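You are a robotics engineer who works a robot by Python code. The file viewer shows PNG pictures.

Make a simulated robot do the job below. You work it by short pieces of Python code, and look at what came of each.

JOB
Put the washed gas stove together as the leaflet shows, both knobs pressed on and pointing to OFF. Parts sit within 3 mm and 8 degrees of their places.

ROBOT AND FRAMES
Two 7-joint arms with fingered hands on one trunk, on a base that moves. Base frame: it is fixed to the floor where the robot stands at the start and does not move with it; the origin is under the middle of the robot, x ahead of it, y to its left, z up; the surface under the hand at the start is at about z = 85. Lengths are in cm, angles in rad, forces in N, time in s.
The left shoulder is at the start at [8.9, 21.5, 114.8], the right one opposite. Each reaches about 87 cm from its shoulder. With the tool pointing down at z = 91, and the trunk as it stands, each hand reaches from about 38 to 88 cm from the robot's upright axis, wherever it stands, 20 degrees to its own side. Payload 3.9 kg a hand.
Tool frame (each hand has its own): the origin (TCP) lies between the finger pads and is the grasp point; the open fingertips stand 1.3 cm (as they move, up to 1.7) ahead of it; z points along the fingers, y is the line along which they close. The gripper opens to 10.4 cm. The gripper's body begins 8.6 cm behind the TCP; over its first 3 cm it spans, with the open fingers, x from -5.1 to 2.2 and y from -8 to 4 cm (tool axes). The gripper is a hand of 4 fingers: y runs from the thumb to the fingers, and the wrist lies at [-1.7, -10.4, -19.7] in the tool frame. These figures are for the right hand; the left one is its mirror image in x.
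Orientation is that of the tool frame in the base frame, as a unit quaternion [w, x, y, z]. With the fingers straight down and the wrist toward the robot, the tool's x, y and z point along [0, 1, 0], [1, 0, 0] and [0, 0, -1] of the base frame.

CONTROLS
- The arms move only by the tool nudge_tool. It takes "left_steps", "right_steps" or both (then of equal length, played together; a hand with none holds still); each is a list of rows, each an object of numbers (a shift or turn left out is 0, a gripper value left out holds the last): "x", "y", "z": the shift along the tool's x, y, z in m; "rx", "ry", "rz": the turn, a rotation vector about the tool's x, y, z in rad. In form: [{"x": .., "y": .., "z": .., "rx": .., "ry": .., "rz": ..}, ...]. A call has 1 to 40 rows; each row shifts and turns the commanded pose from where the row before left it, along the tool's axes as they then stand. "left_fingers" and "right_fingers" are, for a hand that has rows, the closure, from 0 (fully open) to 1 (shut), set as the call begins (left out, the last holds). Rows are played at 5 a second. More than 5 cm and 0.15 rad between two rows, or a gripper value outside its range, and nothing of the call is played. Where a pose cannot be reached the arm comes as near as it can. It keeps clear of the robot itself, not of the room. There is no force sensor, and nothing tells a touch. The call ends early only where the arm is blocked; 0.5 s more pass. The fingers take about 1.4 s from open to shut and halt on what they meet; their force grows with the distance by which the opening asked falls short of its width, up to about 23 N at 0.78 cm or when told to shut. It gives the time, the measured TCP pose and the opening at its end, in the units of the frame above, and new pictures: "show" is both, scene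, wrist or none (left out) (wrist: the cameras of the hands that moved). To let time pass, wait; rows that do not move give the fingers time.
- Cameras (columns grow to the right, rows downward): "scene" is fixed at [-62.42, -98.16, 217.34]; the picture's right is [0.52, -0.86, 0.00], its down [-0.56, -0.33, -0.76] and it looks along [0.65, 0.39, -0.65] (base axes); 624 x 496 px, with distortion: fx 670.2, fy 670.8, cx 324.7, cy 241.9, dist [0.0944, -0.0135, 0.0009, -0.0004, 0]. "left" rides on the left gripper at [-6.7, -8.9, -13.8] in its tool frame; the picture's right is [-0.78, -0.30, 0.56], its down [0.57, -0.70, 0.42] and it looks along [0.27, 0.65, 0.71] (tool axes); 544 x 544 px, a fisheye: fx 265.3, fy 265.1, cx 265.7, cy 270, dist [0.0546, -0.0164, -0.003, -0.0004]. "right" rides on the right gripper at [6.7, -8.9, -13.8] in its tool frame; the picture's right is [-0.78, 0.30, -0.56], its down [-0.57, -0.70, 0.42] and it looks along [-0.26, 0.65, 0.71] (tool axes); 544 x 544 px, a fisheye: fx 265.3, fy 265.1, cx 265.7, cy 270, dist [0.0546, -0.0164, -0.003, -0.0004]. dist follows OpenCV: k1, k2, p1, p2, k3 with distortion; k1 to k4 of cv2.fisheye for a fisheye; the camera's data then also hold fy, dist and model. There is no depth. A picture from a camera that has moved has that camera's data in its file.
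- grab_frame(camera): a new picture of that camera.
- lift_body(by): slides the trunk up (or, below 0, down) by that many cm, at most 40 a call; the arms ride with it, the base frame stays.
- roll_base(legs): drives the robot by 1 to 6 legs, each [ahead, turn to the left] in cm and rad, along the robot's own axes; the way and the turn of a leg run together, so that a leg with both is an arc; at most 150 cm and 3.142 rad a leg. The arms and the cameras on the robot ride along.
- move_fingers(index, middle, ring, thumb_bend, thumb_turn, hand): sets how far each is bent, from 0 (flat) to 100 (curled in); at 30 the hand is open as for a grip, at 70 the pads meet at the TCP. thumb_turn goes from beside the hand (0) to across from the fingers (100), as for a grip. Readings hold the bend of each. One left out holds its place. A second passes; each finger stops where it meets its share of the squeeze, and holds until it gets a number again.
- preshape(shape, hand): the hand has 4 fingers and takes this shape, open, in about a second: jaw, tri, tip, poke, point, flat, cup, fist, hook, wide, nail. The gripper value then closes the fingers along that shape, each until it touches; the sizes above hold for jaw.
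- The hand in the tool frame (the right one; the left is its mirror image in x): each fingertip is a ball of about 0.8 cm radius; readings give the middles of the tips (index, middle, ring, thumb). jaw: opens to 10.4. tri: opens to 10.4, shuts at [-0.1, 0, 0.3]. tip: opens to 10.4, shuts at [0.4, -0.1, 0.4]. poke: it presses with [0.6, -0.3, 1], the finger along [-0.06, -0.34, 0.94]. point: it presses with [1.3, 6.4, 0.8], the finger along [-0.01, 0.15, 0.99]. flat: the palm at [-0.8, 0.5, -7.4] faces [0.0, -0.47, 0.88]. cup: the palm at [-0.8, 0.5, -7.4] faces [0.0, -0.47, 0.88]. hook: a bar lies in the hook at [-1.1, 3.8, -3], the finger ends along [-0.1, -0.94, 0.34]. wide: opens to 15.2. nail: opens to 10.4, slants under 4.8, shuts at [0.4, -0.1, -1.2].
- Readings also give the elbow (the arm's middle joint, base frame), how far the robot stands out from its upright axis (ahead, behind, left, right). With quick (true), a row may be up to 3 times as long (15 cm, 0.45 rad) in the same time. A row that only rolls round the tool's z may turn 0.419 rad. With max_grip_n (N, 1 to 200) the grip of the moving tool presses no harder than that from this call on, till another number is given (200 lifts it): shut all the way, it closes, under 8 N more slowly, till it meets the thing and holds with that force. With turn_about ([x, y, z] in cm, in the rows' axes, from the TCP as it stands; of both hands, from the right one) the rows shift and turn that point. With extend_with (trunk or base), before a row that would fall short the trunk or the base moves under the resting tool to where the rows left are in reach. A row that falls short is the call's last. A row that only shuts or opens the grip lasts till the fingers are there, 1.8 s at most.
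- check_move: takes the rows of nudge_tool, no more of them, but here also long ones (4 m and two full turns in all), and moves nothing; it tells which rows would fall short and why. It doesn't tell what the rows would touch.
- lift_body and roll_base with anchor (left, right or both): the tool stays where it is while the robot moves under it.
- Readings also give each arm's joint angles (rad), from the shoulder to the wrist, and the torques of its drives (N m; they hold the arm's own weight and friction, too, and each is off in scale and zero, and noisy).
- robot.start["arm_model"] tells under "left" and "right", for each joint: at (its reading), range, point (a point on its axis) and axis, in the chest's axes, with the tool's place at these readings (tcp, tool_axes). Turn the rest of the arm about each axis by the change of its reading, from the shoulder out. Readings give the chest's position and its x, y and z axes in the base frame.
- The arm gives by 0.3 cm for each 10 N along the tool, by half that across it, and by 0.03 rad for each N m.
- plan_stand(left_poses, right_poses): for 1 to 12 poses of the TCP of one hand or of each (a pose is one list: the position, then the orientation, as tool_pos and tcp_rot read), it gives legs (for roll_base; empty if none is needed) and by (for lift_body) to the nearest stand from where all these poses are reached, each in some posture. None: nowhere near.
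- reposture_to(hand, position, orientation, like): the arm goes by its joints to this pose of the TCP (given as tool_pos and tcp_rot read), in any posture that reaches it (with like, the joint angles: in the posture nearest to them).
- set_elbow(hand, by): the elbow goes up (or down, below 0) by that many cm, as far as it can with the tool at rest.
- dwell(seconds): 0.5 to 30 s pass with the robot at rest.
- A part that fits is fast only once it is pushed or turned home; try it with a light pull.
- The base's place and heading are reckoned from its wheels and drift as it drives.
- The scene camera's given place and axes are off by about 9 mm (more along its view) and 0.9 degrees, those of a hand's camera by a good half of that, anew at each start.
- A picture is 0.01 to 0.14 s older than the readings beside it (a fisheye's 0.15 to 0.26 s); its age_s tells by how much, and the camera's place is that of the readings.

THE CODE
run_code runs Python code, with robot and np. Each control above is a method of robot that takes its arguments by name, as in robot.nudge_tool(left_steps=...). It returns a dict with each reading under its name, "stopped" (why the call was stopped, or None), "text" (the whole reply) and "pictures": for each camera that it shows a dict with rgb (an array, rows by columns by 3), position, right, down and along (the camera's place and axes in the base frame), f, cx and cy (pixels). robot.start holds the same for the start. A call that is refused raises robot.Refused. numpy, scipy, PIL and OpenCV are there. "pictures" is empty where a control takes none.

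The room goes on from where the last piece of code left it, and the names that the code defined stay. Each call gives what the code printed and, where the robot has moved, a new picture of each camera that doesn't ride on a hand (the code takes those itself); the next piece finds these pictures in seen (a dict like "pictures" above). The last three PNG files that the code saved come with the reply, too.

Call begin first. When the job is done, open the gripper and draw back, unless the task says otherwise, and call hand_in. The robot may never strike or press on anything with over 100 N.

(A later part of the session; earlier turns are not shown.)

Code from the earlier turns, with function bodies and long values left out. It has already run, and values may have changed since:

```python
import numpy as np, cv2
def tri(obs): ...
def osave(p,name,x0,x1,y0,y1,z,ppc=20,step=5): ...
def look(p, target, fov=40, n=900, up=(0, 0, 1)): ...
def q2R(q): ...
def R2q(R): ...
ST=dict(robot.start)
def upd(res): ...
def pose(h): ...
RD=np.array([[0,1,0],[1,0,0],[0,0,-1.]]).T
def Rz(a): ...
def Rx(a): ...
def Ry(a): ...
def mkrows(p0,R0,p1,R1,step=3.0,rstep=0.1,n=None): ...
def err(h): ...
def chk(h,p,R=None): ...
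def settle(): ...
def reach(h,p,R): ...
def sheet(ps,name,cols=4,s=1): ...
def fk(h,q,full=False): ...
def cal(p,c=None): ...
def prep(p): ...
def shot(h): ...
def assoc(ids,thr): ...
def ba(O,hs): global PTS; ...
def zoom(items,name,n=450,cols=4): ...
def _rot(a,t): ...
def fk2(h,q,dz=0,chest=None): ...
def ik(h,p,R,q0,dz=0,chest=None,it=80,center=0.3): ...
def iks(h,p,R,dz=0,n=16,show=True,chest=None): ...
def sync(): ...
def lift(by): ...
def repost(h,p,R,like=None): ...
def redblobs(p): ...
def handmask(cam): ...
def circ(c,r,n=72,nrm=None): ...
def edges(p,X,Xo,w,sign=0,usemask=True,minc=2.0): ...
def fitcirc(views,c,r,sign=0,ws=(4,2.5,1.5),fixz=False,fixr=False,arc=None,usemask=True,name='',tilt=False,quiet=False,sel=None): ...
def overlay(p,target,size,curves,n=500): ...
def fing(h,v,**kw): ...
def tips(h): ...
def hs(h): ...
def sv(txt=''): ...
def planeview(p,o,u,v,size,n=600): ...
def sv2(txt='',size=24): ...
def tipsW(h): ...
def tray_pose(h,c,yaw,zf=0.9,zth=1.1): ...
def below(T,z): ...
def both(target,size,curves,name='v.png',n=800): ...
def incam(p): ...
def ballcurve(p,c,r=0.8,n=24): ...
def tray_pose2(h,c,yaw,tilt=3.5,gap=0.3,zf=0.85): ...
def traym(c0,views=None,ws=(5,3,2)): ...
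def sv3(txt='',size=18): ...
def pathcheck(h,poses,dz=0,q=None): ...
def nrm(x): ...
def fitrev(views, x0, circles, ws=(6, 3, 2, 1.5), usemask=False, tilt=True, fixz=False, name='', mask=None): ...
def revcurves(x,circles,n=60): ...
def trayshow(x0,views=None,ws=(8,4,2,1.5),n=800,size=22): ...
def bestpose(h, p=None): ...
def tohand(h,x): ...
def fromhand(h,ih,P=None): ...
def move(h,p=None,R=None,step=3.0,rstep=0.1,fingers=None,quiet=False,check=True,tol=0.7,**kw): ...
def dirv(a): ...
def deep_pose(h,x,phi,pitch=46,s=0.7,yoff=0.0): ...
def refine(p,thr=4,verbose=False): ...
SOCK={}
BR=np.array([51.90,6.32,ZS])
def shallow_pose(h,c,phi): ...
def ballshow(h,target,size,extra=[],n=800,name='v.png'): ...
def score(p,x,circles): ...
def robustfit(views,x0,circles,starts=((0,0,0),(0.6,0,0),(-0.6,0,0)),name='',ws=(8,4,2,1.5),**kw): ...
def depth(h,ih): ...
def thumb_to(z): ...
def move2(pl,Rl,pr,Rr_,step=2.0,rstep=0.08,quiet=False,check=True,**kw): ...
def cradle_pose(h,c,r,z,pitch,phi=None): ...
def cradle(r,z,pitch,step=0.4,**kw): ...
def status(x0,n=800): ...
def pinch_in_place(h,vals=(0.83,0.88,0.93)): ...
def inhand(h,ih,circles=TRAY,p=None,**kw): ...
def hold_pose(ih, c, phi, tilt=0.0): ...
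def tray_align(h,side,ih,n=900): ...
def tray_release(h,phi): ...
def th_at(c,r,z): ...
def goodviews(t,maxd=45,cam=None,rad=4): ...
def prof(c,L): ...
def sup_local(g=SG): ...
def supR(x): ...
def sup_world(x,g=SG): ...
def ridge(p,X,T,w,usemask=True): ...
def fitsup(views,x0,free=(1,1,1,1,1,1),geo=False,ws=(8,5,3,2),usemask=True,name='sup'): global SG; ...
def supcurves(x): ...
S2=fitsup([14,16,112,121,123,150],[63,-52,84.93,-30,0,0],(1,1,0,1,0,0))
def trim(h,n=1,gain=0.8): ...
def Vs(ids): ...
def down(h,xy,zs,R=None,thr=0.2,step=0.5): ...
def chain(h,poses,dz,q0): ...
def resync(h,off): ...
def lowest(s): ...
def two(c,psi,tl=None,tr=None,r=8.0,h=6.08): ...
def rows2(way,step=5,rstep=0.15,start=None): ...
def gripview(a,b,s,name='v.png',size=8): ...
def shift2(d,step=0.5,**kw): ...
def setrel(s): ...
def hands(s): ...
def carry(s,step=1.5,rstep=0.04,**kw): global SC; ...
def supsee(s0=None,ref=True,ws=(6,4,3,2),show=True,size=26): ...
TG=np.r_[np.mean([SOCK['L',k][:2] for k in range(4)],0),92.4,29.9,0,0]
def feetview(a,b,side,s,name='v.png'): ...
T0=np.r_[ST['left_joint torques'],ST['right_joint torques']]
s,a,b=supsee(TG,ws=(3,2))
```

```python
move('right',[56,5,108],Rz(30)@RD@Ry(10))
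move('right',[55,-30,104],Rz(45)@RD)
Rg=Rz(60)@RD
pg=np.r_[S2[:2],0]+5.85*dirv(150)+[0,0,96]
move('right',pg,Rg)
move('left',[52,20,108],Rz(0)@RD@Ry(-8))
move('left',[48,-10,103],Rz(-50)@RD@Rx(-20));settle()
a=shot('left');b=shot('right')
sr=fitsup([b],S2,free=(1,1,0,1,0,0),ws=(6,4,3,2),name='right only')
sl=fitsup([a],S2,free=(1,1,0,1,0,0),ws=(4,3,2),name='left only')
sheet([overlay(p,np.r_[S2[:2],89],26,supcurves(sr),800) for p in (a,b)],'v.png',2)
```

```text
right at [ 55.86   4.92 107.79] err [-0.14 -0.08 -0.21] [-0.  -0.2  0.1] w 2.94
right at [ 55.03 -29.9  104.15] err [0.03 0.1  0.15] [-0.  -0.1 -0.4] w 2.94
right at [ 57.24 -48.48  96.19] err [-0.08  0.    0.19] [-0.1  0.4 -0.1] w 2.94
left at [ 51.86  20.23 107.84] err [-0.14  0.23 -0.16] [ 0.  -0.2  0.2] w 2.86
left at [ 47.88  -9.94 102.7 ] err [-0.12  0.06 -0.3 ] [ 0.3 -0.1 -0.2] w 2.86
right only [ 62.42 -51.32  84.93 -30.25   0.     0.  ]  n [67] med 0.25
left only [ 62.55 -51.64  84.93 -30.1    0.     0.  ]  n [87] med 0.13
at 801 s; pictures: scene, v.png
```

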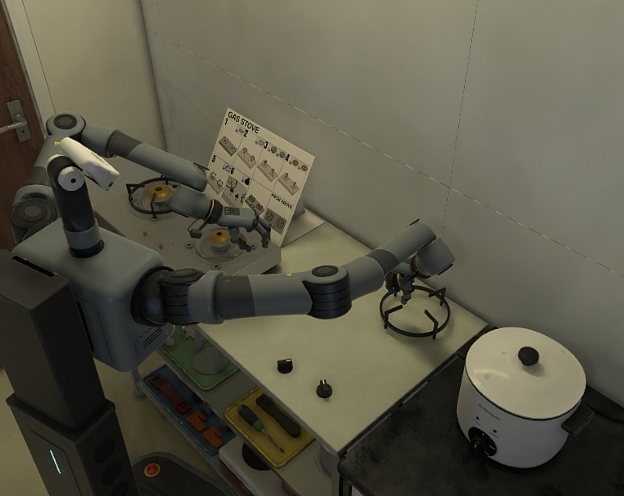

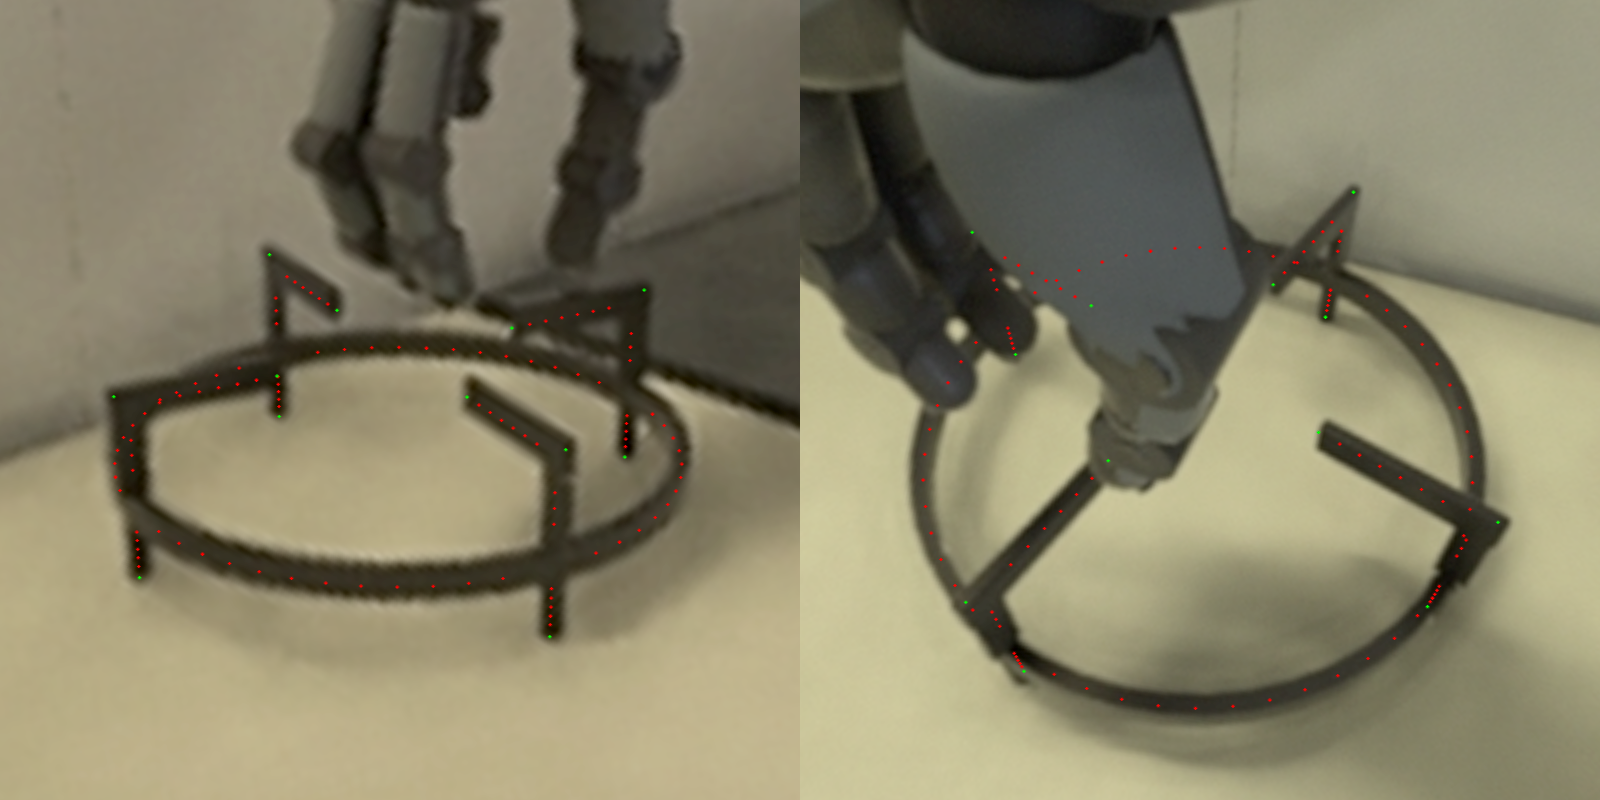

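```python
psi=sr[3]+180;Rg=Rz(psi-90)@RD
pg=np.r_[sr[:2],0]+5.95*dirv(psi)+[0,0,90.95]
move('right',pg,Rg,step=1.0);settle()
print(((tipsW('right')[[0,1,3]]-sr[:3])@supR(sr)).round(2))
fing('right',1.0,max_grip_n=30);settle();hs('right')
move('right',pg+[0,0,0.7],Rg,step=0.35)
move('left',[46,6,106],Rz(-35)@RD@Rx(-20))
pe=np.r_[55.6,-24.4,0]+5.95*dirv(124)+[0,0,90.95]
move('right',(pg+pe)/2+[0,0,0.7],Rz(45)@RD,step=0.8);hs('right')
move('right',pe+[0,0,0.7],Rz(34)@RD,step=0.8);hs('right')
move('right',pe,Rz(34)@RD,step=0.35);settle()
fing('right',0.72);settle()
move('right',pe+[0,0,7],step=1.5);settle()
a=shot('left');b=shot('right')
sl=fitsup([a],[55.6,-24.4,84.93,34,0,0],free=(1,1,0,1,0,0),ws=(8,6,4,3,2),name='left only')
sr=fitsup([b],sl,free=(1,1,0,1,0,0),ws=(4,3,2),name='right only')
sheet([overlay(p,np.r_[sl[:2],89],26,supcurves(sl),800) for p in (a,b)],'v.png',2)
```

```text
right at [ 57.19 -48.43  91.07] err [-0.09 -0.11  0.12] [-0.1  0.4  0.1] w 2.94
[[-6.8   2.07  5.69]
 [-4.85  2.03  5.69]
 [-5.91 -2.41  5.78]]
right tri w 0.04 bend [70.0, 70.0, 100.0, 68.0, 100.0] [[0.71, 0.6, 0.36], [-1.02, 0.7, 0.42], [-2.96, -0.49, -6.41], [0.05, -0.88, 0.13]]
right at [ 57.14 -48.32  91.51] err [-0.14  0.   -0.14] [-0.2  0.3  0.2] w 0.03
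left at [ 46.04   6.04 105.9 ] err [ 0.04  0.04 -0.1 ] [ 0.4  0.1 -0.2] w 2.86
right at [ 54.61 -33.8   91.61] err [-0.16  0.1  -0.04] [-0.5  0.1  0.2] w 0.02
right tri w 0.02 bend [70.0, 71.0, 100.0, 68.0, 100.0] [[0.7, 0.64, 0.48], [-1.09, 0.59, 0.44], [-2.93, -0.35, -6.53], [0.05, -1.04, 0.22]]
right at [ 52.23 -19.49  91.59] err [-0.04 -0.02 -0.06] [-0.1  0.3 -0.2] w 0.02
right tri w 0.02 bend [70.0, 71.0, 100.0, 68.0, 100.0] [[0.7, 0.64, 0.48], [-1.09, 0.59, 0.44], [-2.93, -0.35, -6.53], [0.05, -1.04, 0.22]]
right at [ 52.25 -19.53  91.08] err [-0.02 -0.06  0.13] [ 0.   0.3 -0.2] w 0.02
right at [ 52.26 -19.46  97.9 ] err [-0.01  0.01 -0.05] [-0.1  0.2 -0.1] w 2.9
left only [ 54.83 -24.72  84.93  26.87   0.     0.  ]  n [80] med 0.18
right only [ 54.83 -24.89  84.93  26.75   0.     0.  ]  n [72] med 0.20
at 823 s; pictures: scene, v.png
```

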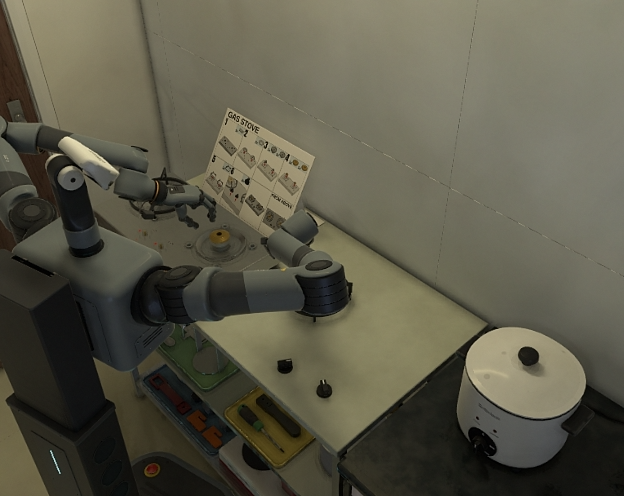

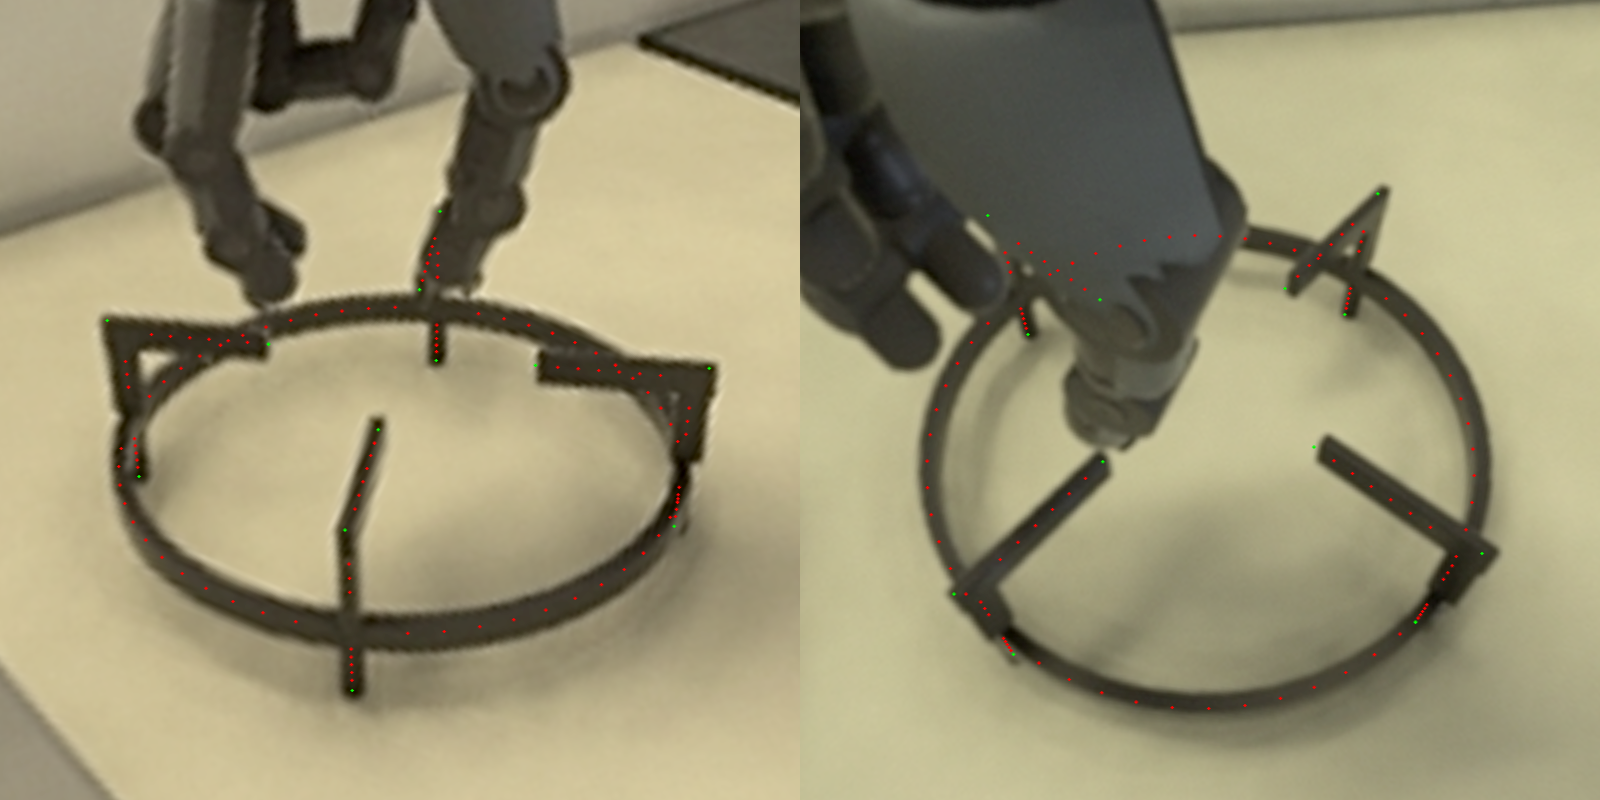

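```python
S2=(sl+sr)/2
(pl,Rl),(pr,Rr)=two(S2[:3]+[0,0,6],S2[3]+90)
move('right',pr,Rr)
move('left',[48,-5,105],Rz(10)@RD@Ry(-15))
move('left',pl,Rl);settle()
way=[two(S2[:3],S2[3]+90),two([55,-22,99.5],119),two([52,6.3,99.5],120),two(BR,119.8)]
A,B=rows2(way);print(len(A));print(robot.check_move(left_steps=A,right_steps=B)['text'][:400])
a=shot('left');b=shot('right')
sl=fitsup([a],S2,free=(1,1,0,1,0,0),ws=(4,3,2),name='left only')
sr=fitsup([b],S2,free=(1,1,0,1,0,0),ws=(4,3,2),name='right only')
S2=(sl+sr)/2;psi=S2[3]+90
(pl,Rl),_=two(sl[:3],psi,h=6.25);_,(pr,Rr)=two(sr[:3],psi,h=6.25)
move2(pl,Rl,pr,Rr,step=1.0);settle()
a=shot('left');b=shot('right')
s=fitsup([a,b],S2,free=(1,1,1,1,0,0),ws=(4,3,2),name='both')
gripview(a,b,s)
for h in ('left','right'):
    print(h,((tipsW(h)[[0,1,3]]-s[:3])@supR(s)).round(2))
```

```text
right at [ 58.34 -31.99  97.05] err [-0.1  -0.04  0.04] [-0.1  0.1  0.1] w 2.9
left at [ 47.85  -5.09 104.87] err [-0.15 -0.09 -0.13] [ 0.5  0.3 -0.1] w 2.86
left at [ 51.12 -17.57  96.77] err [-0.1   0.1  -0.24] [ 0.1  0.1 -0.3] w 2.86
13
every row is in reach
left fingertips at the last pose, as now bent (base frame): [[50.2, 13.7, 98.2], [49.3, 15.4, 97.7], [45.1, 16.8, 102.8], [45.8, 12.2, 98.0]]
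right fingertips at the last pose, as now bent (base frame): [[57.4, 1.4, 98.2], [58.2, -0.3, 97.7], [57.4, -4.6, 102.8], [53.7, -1.7, 98.1]]
left only [ 54.7  -24.75  84.93  26.95   0.     0.  ]  n [69] med 0.18
right only [ 54.79 -24.66  84.93  26.86   0.     0.  ]  n [71] med 0.17
err L [-0.07  0.12 -0.18] R [-0.14  0.03  0.11] w 2.86 2.9
both [ 54.75 -24.74  85.03  26.8    0.     0.  ]  n [62, 63] med 0.46
left [[ 2.15  7.2   5.85]
 [ 2.15  9.15  5.33]
 [-2.44  8.02  5.66]]
right [[ 2.25 -6.87  6.09]
 [ 2.2  -8.83  5.6 ]
 [-2.44 -7.78  6.01]]
at 832 s; pictures: scene, v.png
```

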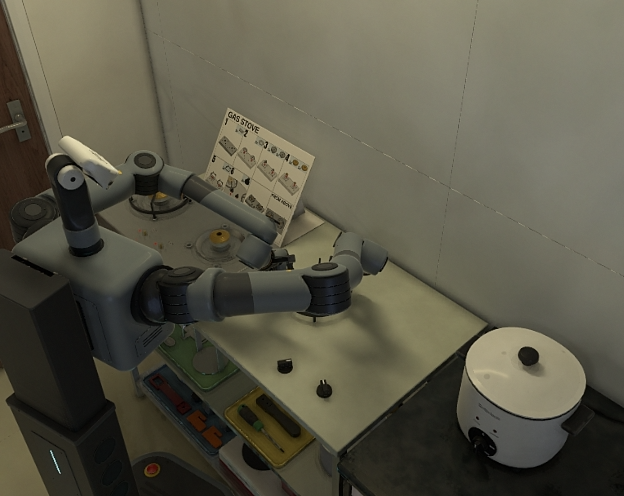

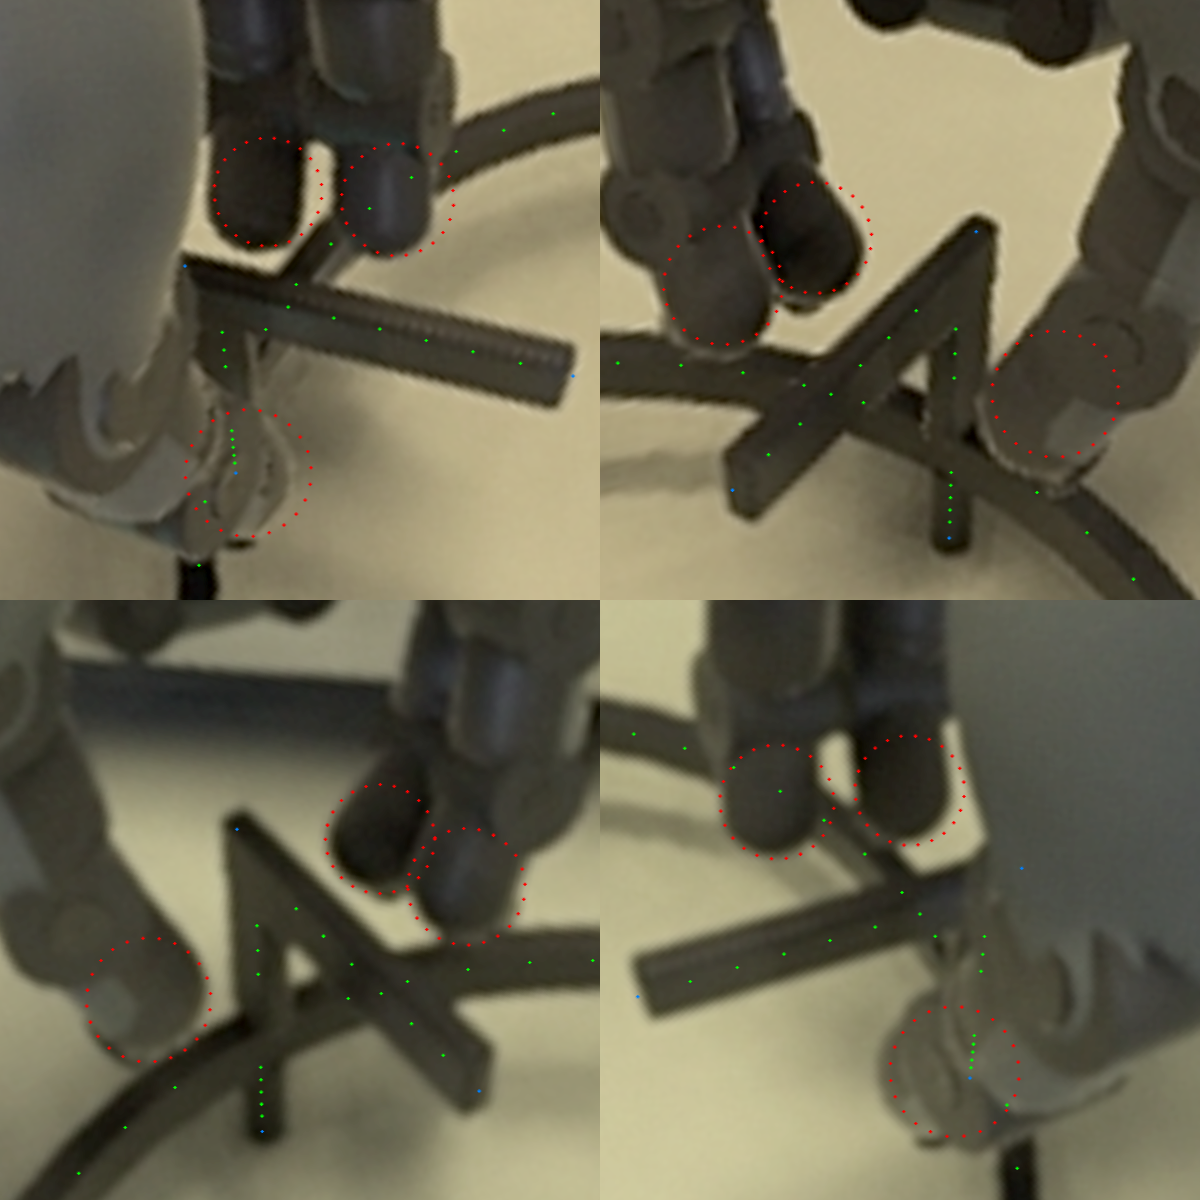

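```python
move2(pl+[0,0,0.03],Rl,pr+[0,0,-0.1],Rr,quiet=True)
upd(robot.nudge_tool(left_steps=[{}],right_steps=[{}],left_fingers=1.0,right_fingers=1.0,max_grip_n=30));settle();hs('left');hs('right')
s0,a,b=supsee(s,ref=False,show=False,ws=(4,3,2))
shift2(np.array([0,0,2.]));settle()
s1,a,b=supsee(s0+[0,0,2,0,0,0],ref=False,show=False);print(lowest(s1))
upd(robot.dwell(seconds=3))
s2,a,b=supsee(s1,ref=False,show=False);hs('left');hs('right')
gripview(a,b,s2)
```

```text
left tri w 0.08 bend [70.0, 71.0, 100.0, 68.0, 100.0] [[-0.68, 0.61, 0.32], [1.11, 0.57, 0.28], [2.93, -0.59, -6.28], [-0.02, -0.96, 0.23]]
right tri w 0.01 bend [71.0, 70.0, 100.0, 69.0, 100.0] [[0.68, 0.57, 0.26], [-1.17, 0.72, 0.36], [-2.94, -0.63, -6.29], [-0.05, -0.89, 0.29]]
support [ 54.6  -24.82  84.97  27.42  -0.39   0.24]  n [63, 58] med 0.21
err L [-0.09  0.06 -0.17] R [-0.14  0.06 -0.13] w 0.08 0.0
support [ 54.46 -24.85  87.02  27.12  -1.03   2.48]  n [65, 59] med 0.33
[[ 62.64 -20.66  86.59]
 [ 50.26 -16.66  87.05]
 [ 46.28 -29.04  87.45]
 [ 58.65 -33.04  86.98]]
support [ 54.44 -24.85  87.02  27.17  -1.11   2.55]  n [67, 58] med 0.32
left tri w 0.08 bend [70.0, 71.0, 100.0, 68.0, 100.0] [[-0.68, 0.61, 0.32], [1.11, 0.57, 0.28], [3.0, -0.45, -6.38], [-0.02, -0.96, 0.23]]
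right tri w 0.0 bend [71.0, 70.0, 100.0, 69.0, 100.0] [[0.69, 0.71, 0.25], [-1.07, 0.55, 0.37], [-2.99, -0.38, -6.4], [0.01, -0.93, 0.18]]
at 840 s; pictures: scene, v.png
```

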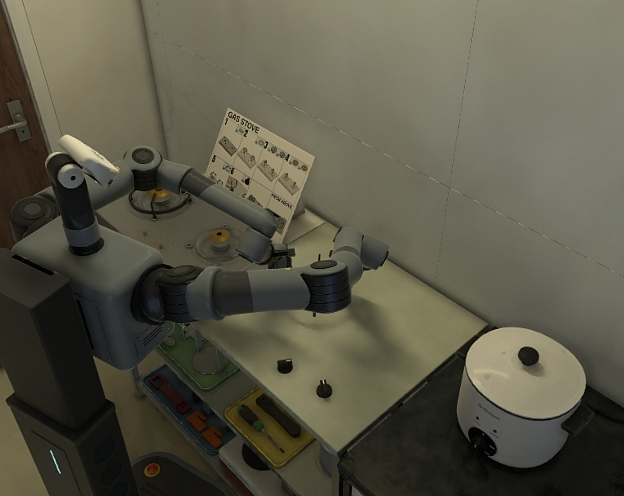

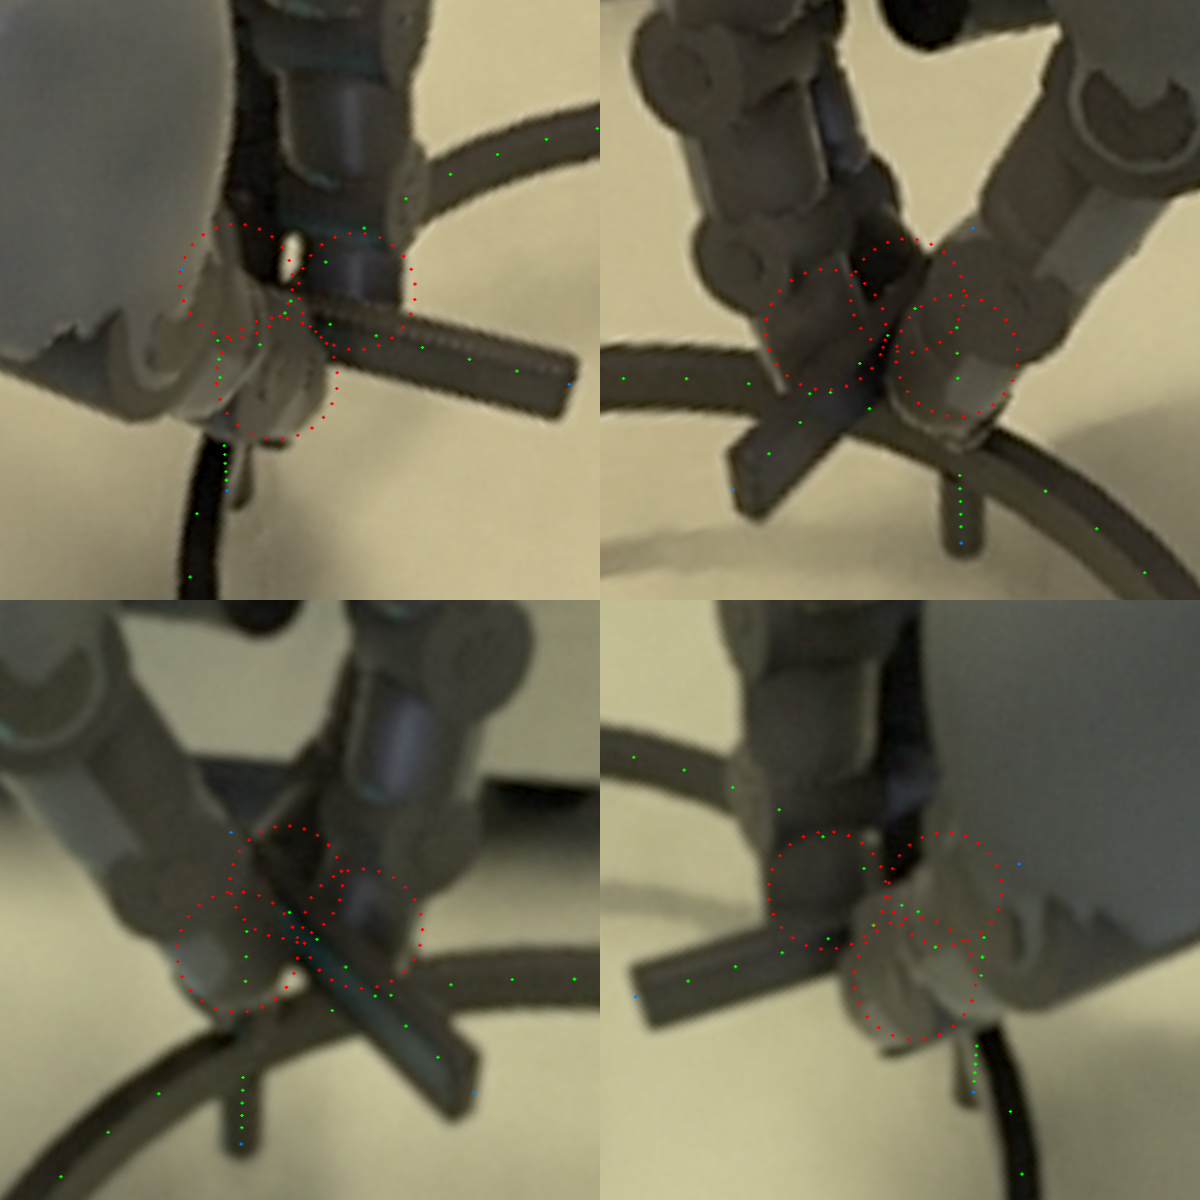

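```python
TG=np.r_[np.mean([SOCK['R',k][:2] for k in range(4)],0),92.45,29.85,0,0];print(TG)
setrel(s2)
way=[[54.5,-24,93,28,0,0],[54,-21,99.5,29,0,0],[*TG[:2],99.5,29.85,0,0],[*TG[:2],95,29.85,0,0]]
A,B=rows2([hands(w) for w in way+[TG]]);t=robot.check_move(left_steps=A,right_steps=B)['text'];print(t[:200])
good=t.startswith('every')
for w in way:
    if not good: break
    carry(w);settle();s,a,b=supsee(ref=w[1]>0)
    if np.linalg.norm(s[:3]-SC[:3])>0.7 or np.abs(s[4:]).max()>4: good=False
if good:
    setrel(s);carry(TG+[0,0,0.95,0,0,0],step=0.5,rstep=0.015);settle();s,a,b=supsee()
    print(lowest(s));print([SOCK['R',k][:3].round(2) for k in range(4)]);feetview(a,b,'R',s,'v1.png')
```

```text
[51.902  6.328 92.45  29.85   0.     0.   ]
every row is in reach
left fingertips at the last pose, as now bent (base frame): [[48.7, 13.1, 98.3], [47.9, 14.6, 98.0], [44.9, 17.0, 103.9], [47.0, 12.9, 98.3]]
right fingertips at the last pose, a
err L [-0.1   0.14 -0.15] R [-0.09  0.11 -0.08] w 0.08 0.01
support [ 54.48 -23.92  93.04  28.37  -0.24   0.57]  n [67, 57] med 0.35
err L [-0.25  0.1  -0.16] R [ 0.03  0.03 -0.01] w 0.09 0.01
support [ 53.88 -21.08  99.62  29.64  -0.55   0.64]  n [66, 56] med 0.35
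err L [0.08 0.1  0.  ] R [ 0.01  0.08 -0.03] w 0.09 0.01
support [51.92  6.32 99.58 30.14 -0.38  1.08]  n [64, 58] med 0.17
err L [ 0.04  0.12 -0.16] R [ 0.03 -0.01 -0.1 ] w 0.09 0.01
support [51.87  6.29 95.02 30.06 -0.66  1.13]  n [66, 56] med 0.25
err L [ 0.05  0.1  -0.14] R [ 0.02  0.09 -0.11] w 0.05 0.01
support [51.89  6.3  93.36 30.15  0.16  0.36]  n [65, 56] med 0.17
[[59.84 10.92 93.32]
 [47.27 14.26 93.41]
 [43.93  1.68 93.4 ]
 [56.51 -1.65 93.31]]
[array([59.89, 10.9 , 92.91]), array([47.33, 14.3 , 92.91]), array([43.92,  1.75, 92.95]), array([56.47, -1.64, 92.97])]
at 853 s; pictures: scene, v.png, v1.png
```

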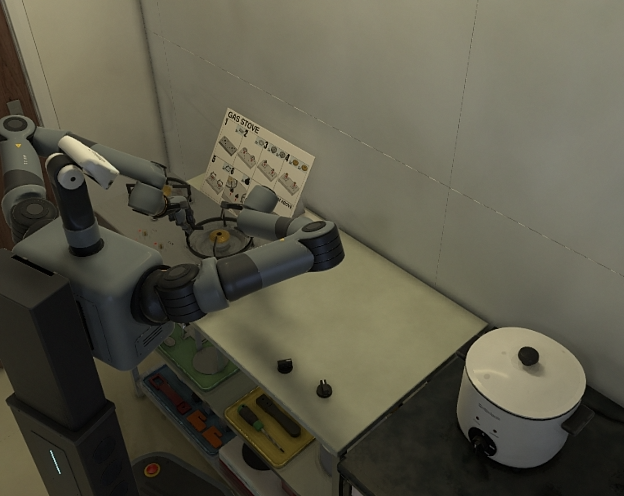

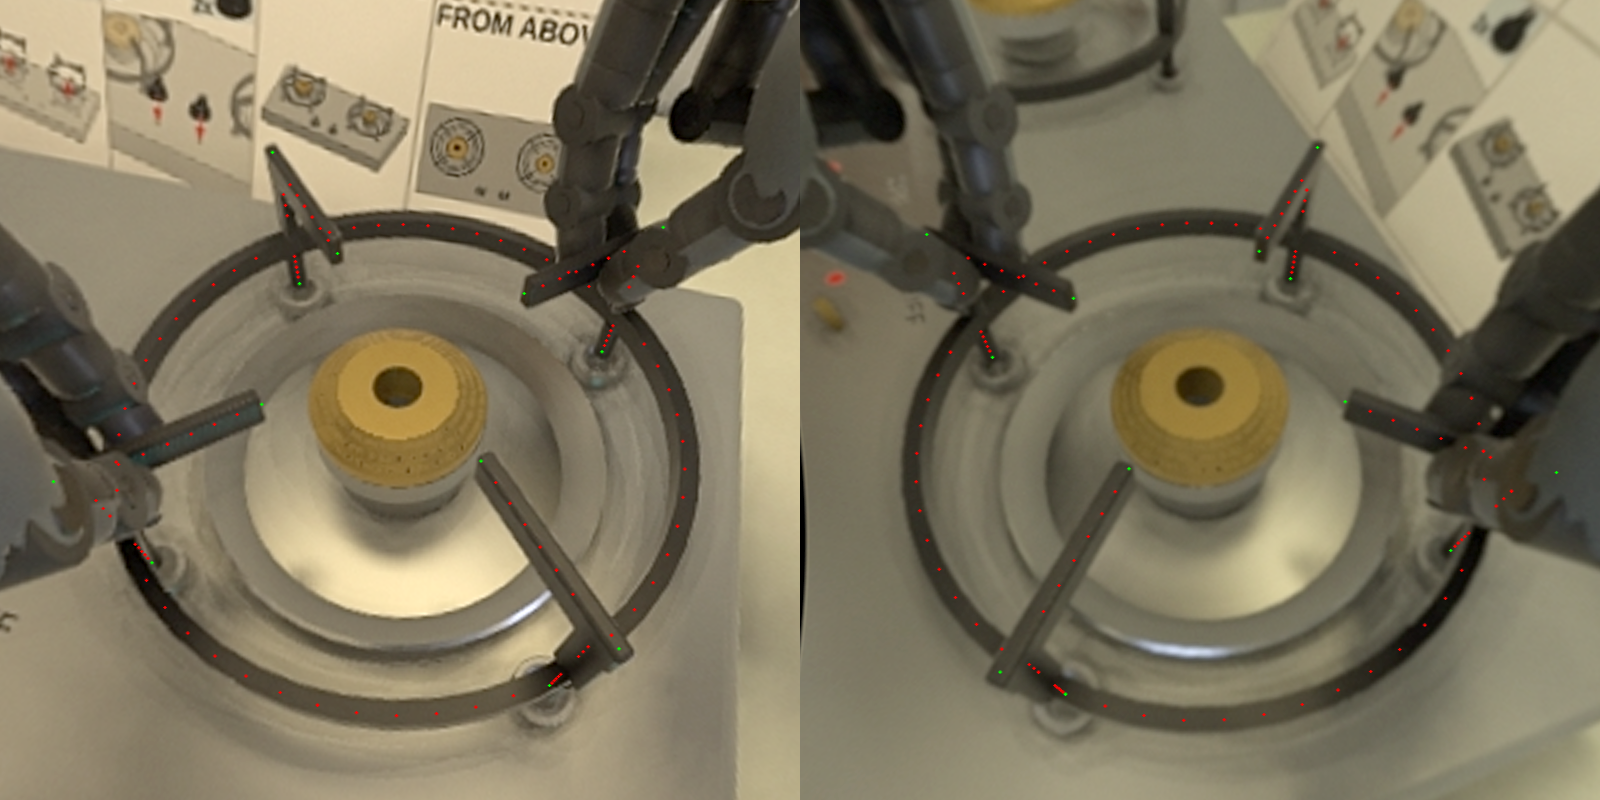

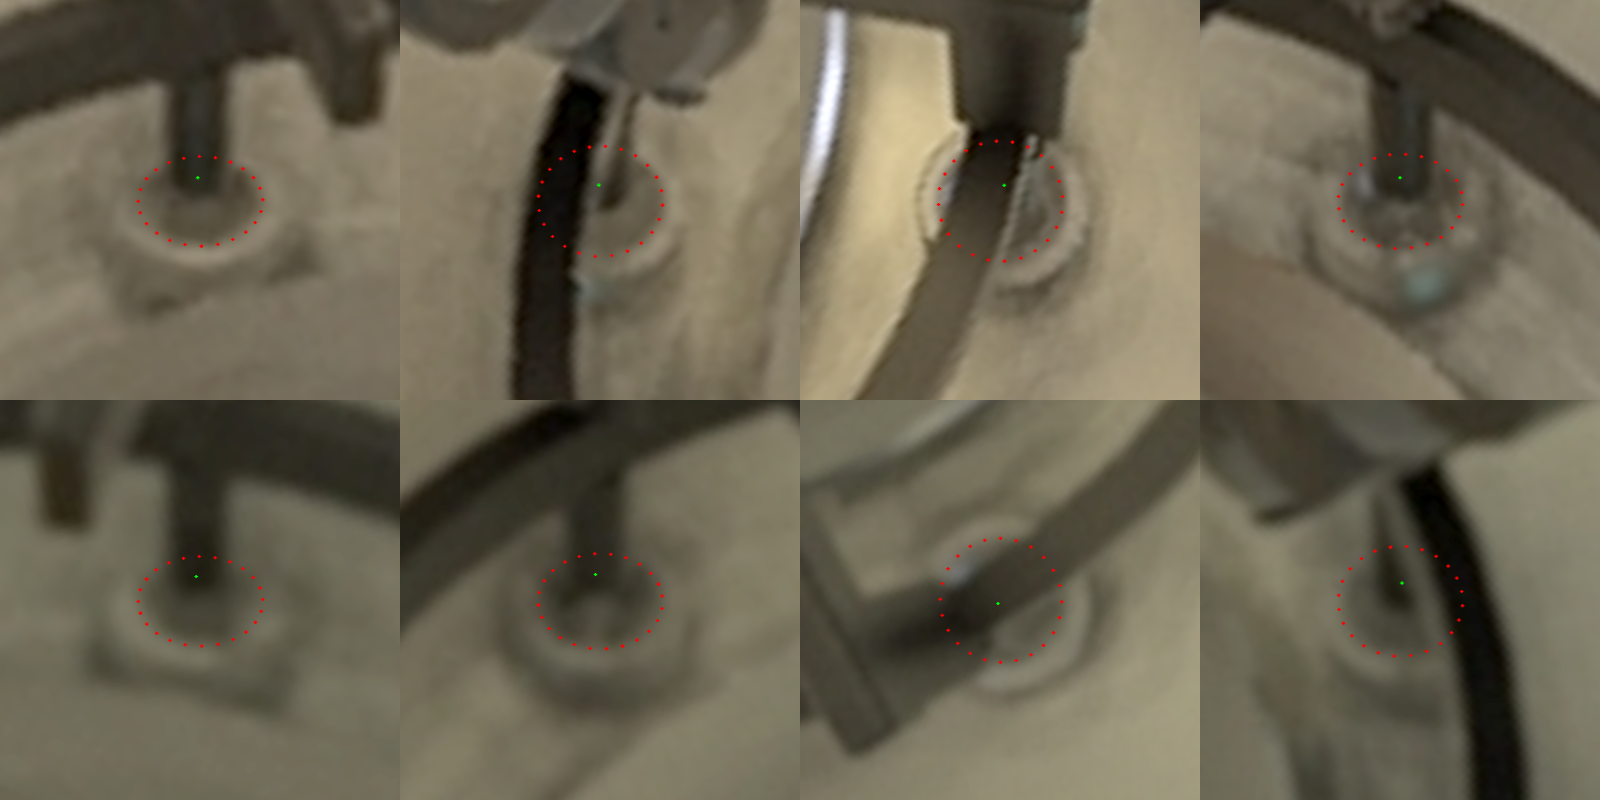

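```python
for z in (92.9,92.55,92.38):
    carry(np.r_[TG[:2]+[0.02,0.02],z,29.7,0,0],step=0.3);settle();s,a,b=supsee(np.r_[TG[:2],max(z,92.5),TG[3:]],show=False,ws=(3,2))
    if s[2]>z+0.2: break
if s[2]<92.62:
    upd(robot.nudge_tool(left_steps=[{}],right_steps=[{}],left_fingers=0.72,right_fingers=0.72));settle()
    shift2(np.array([0,0,7.]),step=1.2);settle()
    s,a,b=supsee(TG,ws=(3,2));print(lowest(s));SR_final=s
feetview(a,b,'R',s,'v1.png')
```

```text
err L [ 0.02  0.11 -0.18] R [-0.07  0.1  -0.08] w 0.05 0.01
support [51.93  6.24 92.93 30.08 -0.24  0.38]  n [65, 57] med 0.28
err L [-0.02  0.26 -0.21] R [-0.03  0.13 -0.02] w 0.05 0.01
support [51.91  6.28 92.57 30.12 -0.16  0.37]  n [62, 58] med 0.24
err L [-0.04  0.2  -0.04] R [-0.02  0.15  0.12] w 0.04 0.01
support [51.92  6.27 92.53 30.46 -0.26  0.13]  n [65, 58] med 0.27
err L [-0.17  0.33 -0.13] R [-0.1   0.1   0.09] w 2.95 2.74
support [51.87  6.26 92.55 30.23 -0.22  0.32]  n [71, 66] med 0.36
[[59.82 10.89 92.49]
 [47.24 14.21 92.55]
 [43.92  1.63 92.62]
 [56.5  -1.69 92.56]]
at 862 s; pictures: scene, v.png, v1.png
```

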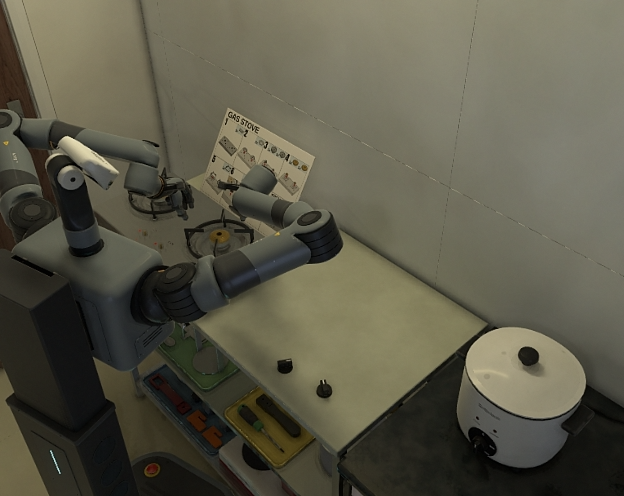

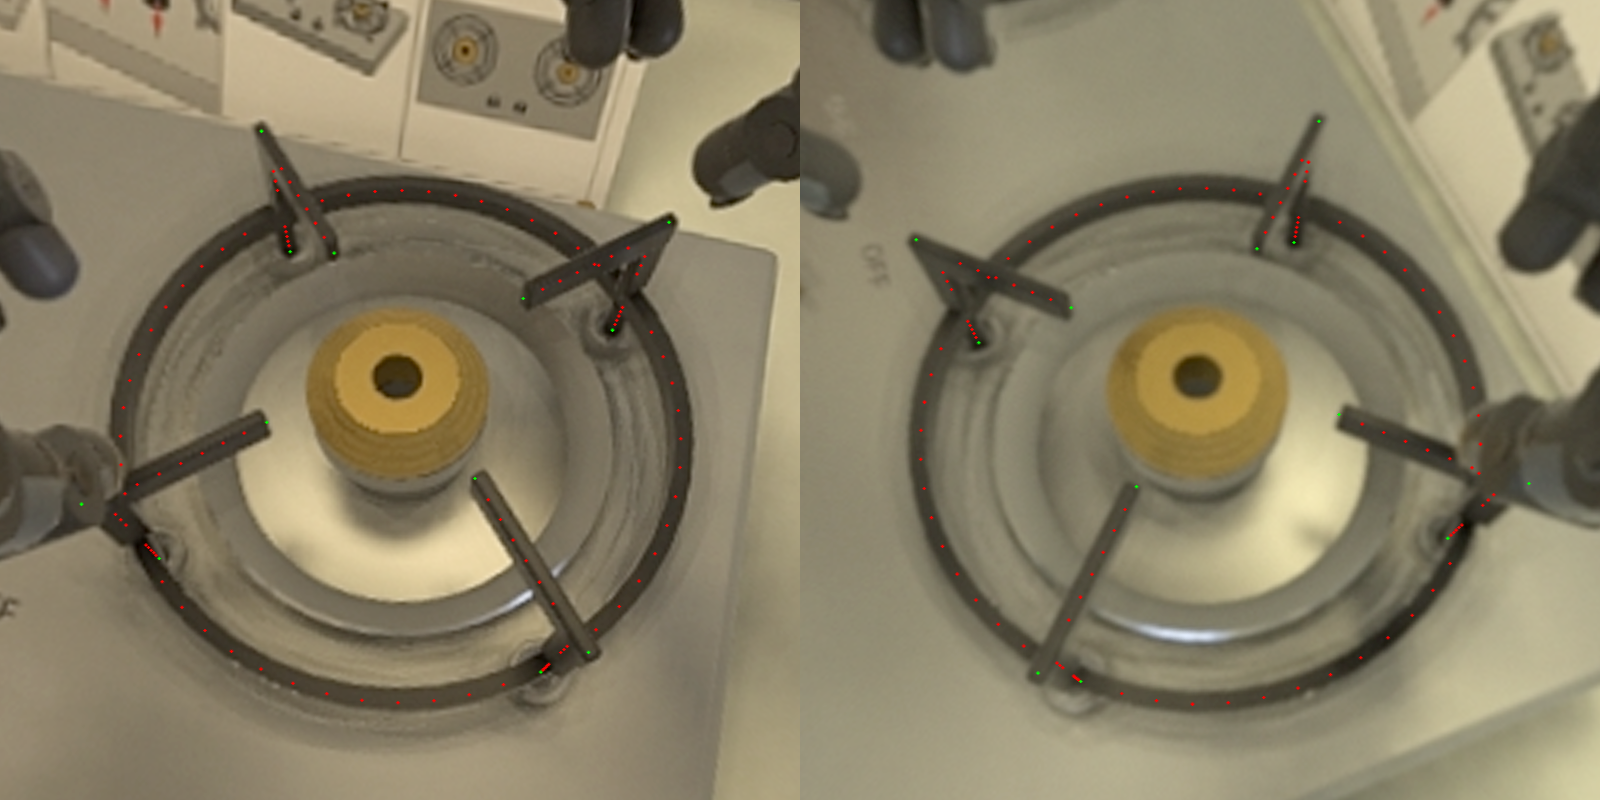

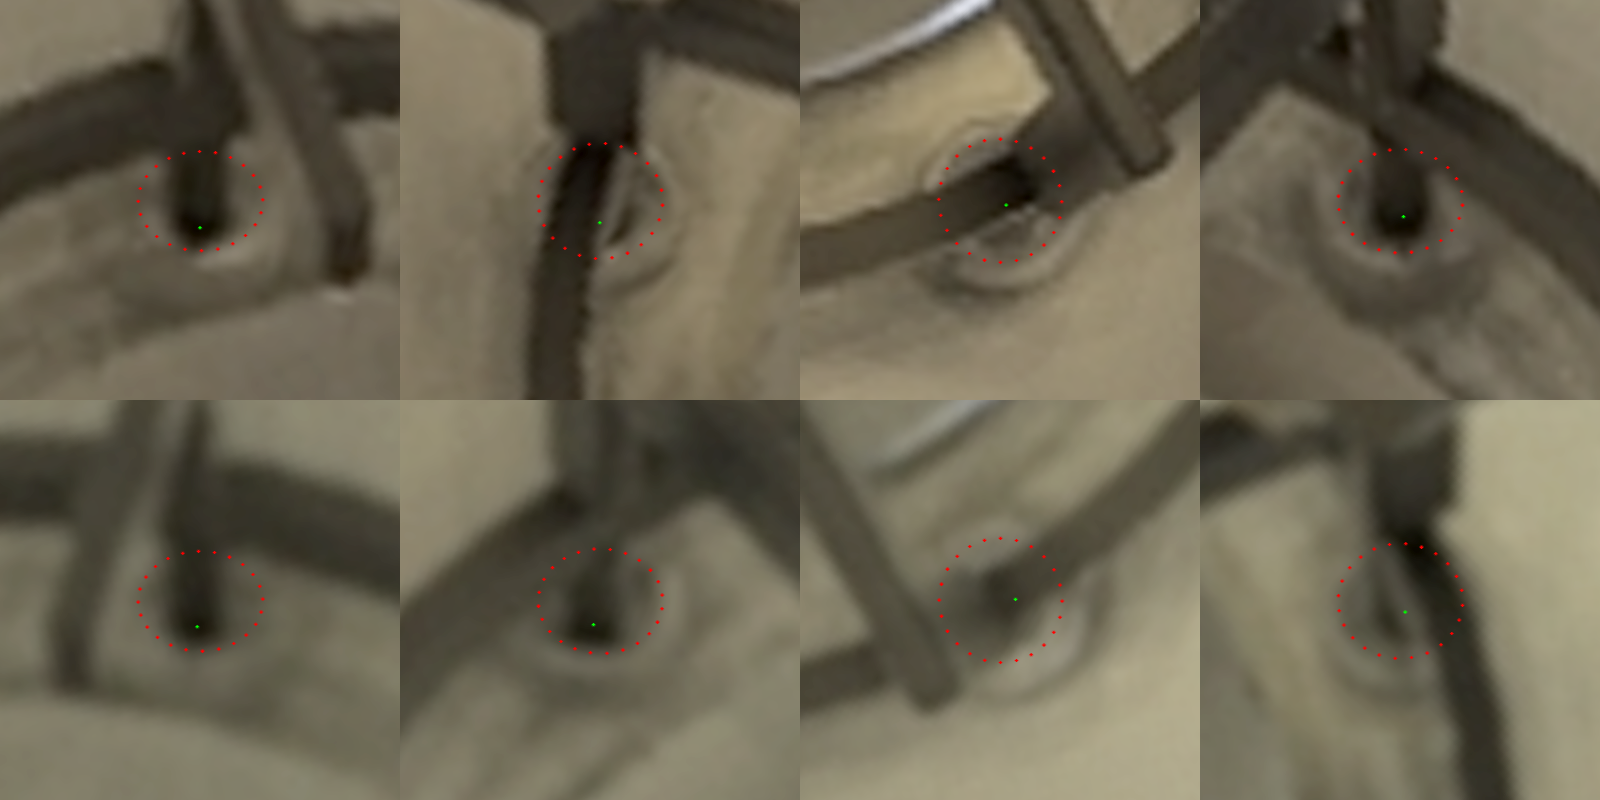

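```python
move('right',[56,-22,108],Rz(30)@RD)
move('left',[52,24,108],Rz(10)@RD)
lift(9)
move('right',[42,-34,102],Rz(30)@RD)
move('left',[50,27,103],Rz(10)@RD)
settle()
a=shot('left');b=shot('right')
print(ST['left_joint angles'],ST['right_joint angles'])
zoom([(refine(a),[43.6,24.6,93],16),(b,[29,-36,86],22)],'v.png',800,2)
sheet([a,b],'raw.png',2,1.5)
print(goodviews(np.array([44.7,28.7,93.5]),maxd=22,rad=1),goodviews(np.array([42.5,20.6,93.5]),maxd=22,rad=1))
```

```text
right at [ 55.9  -21.76 108.13] err [-0.1   0.24  0.13] [ 0.   0.  -0.2] w 2.74
left at [ 51.79  24.16 107.81] err [-0.21  0.16 -0.19] [-0.1 -0.2 -0.2] w 2.95
chest [-0.01, 0.01, 129.64] [(array([-0.07,  0.08, -0.05]), array([-0.06 , -0.249, -0.022])), (array([0.02, 0.21, 0.06]), array([-0.042,  0.157, -0.158]))]
right at [ 41.8  -34.01 102.13] err [-0.2  -0.01  0.13] [ 0.1 -0.1 -0.2] w 2.74
left at [ 49.86  27.2  102.86] err [-0.14  0.2  -0.14] [-0.2 -0.3 -0. ] w 2.95
[1.422, 1.667, -1.644, 2.14, -2.154, 0.873, -1.89] [1.45, 2.126, -2.007, 2.463, 1.293, -0.386, 0.161]
[(198, 'l', 22, 58)] [(198, 'l', 19, 74)]
at 871 s; pictures: scene, v.png, raw.png
```

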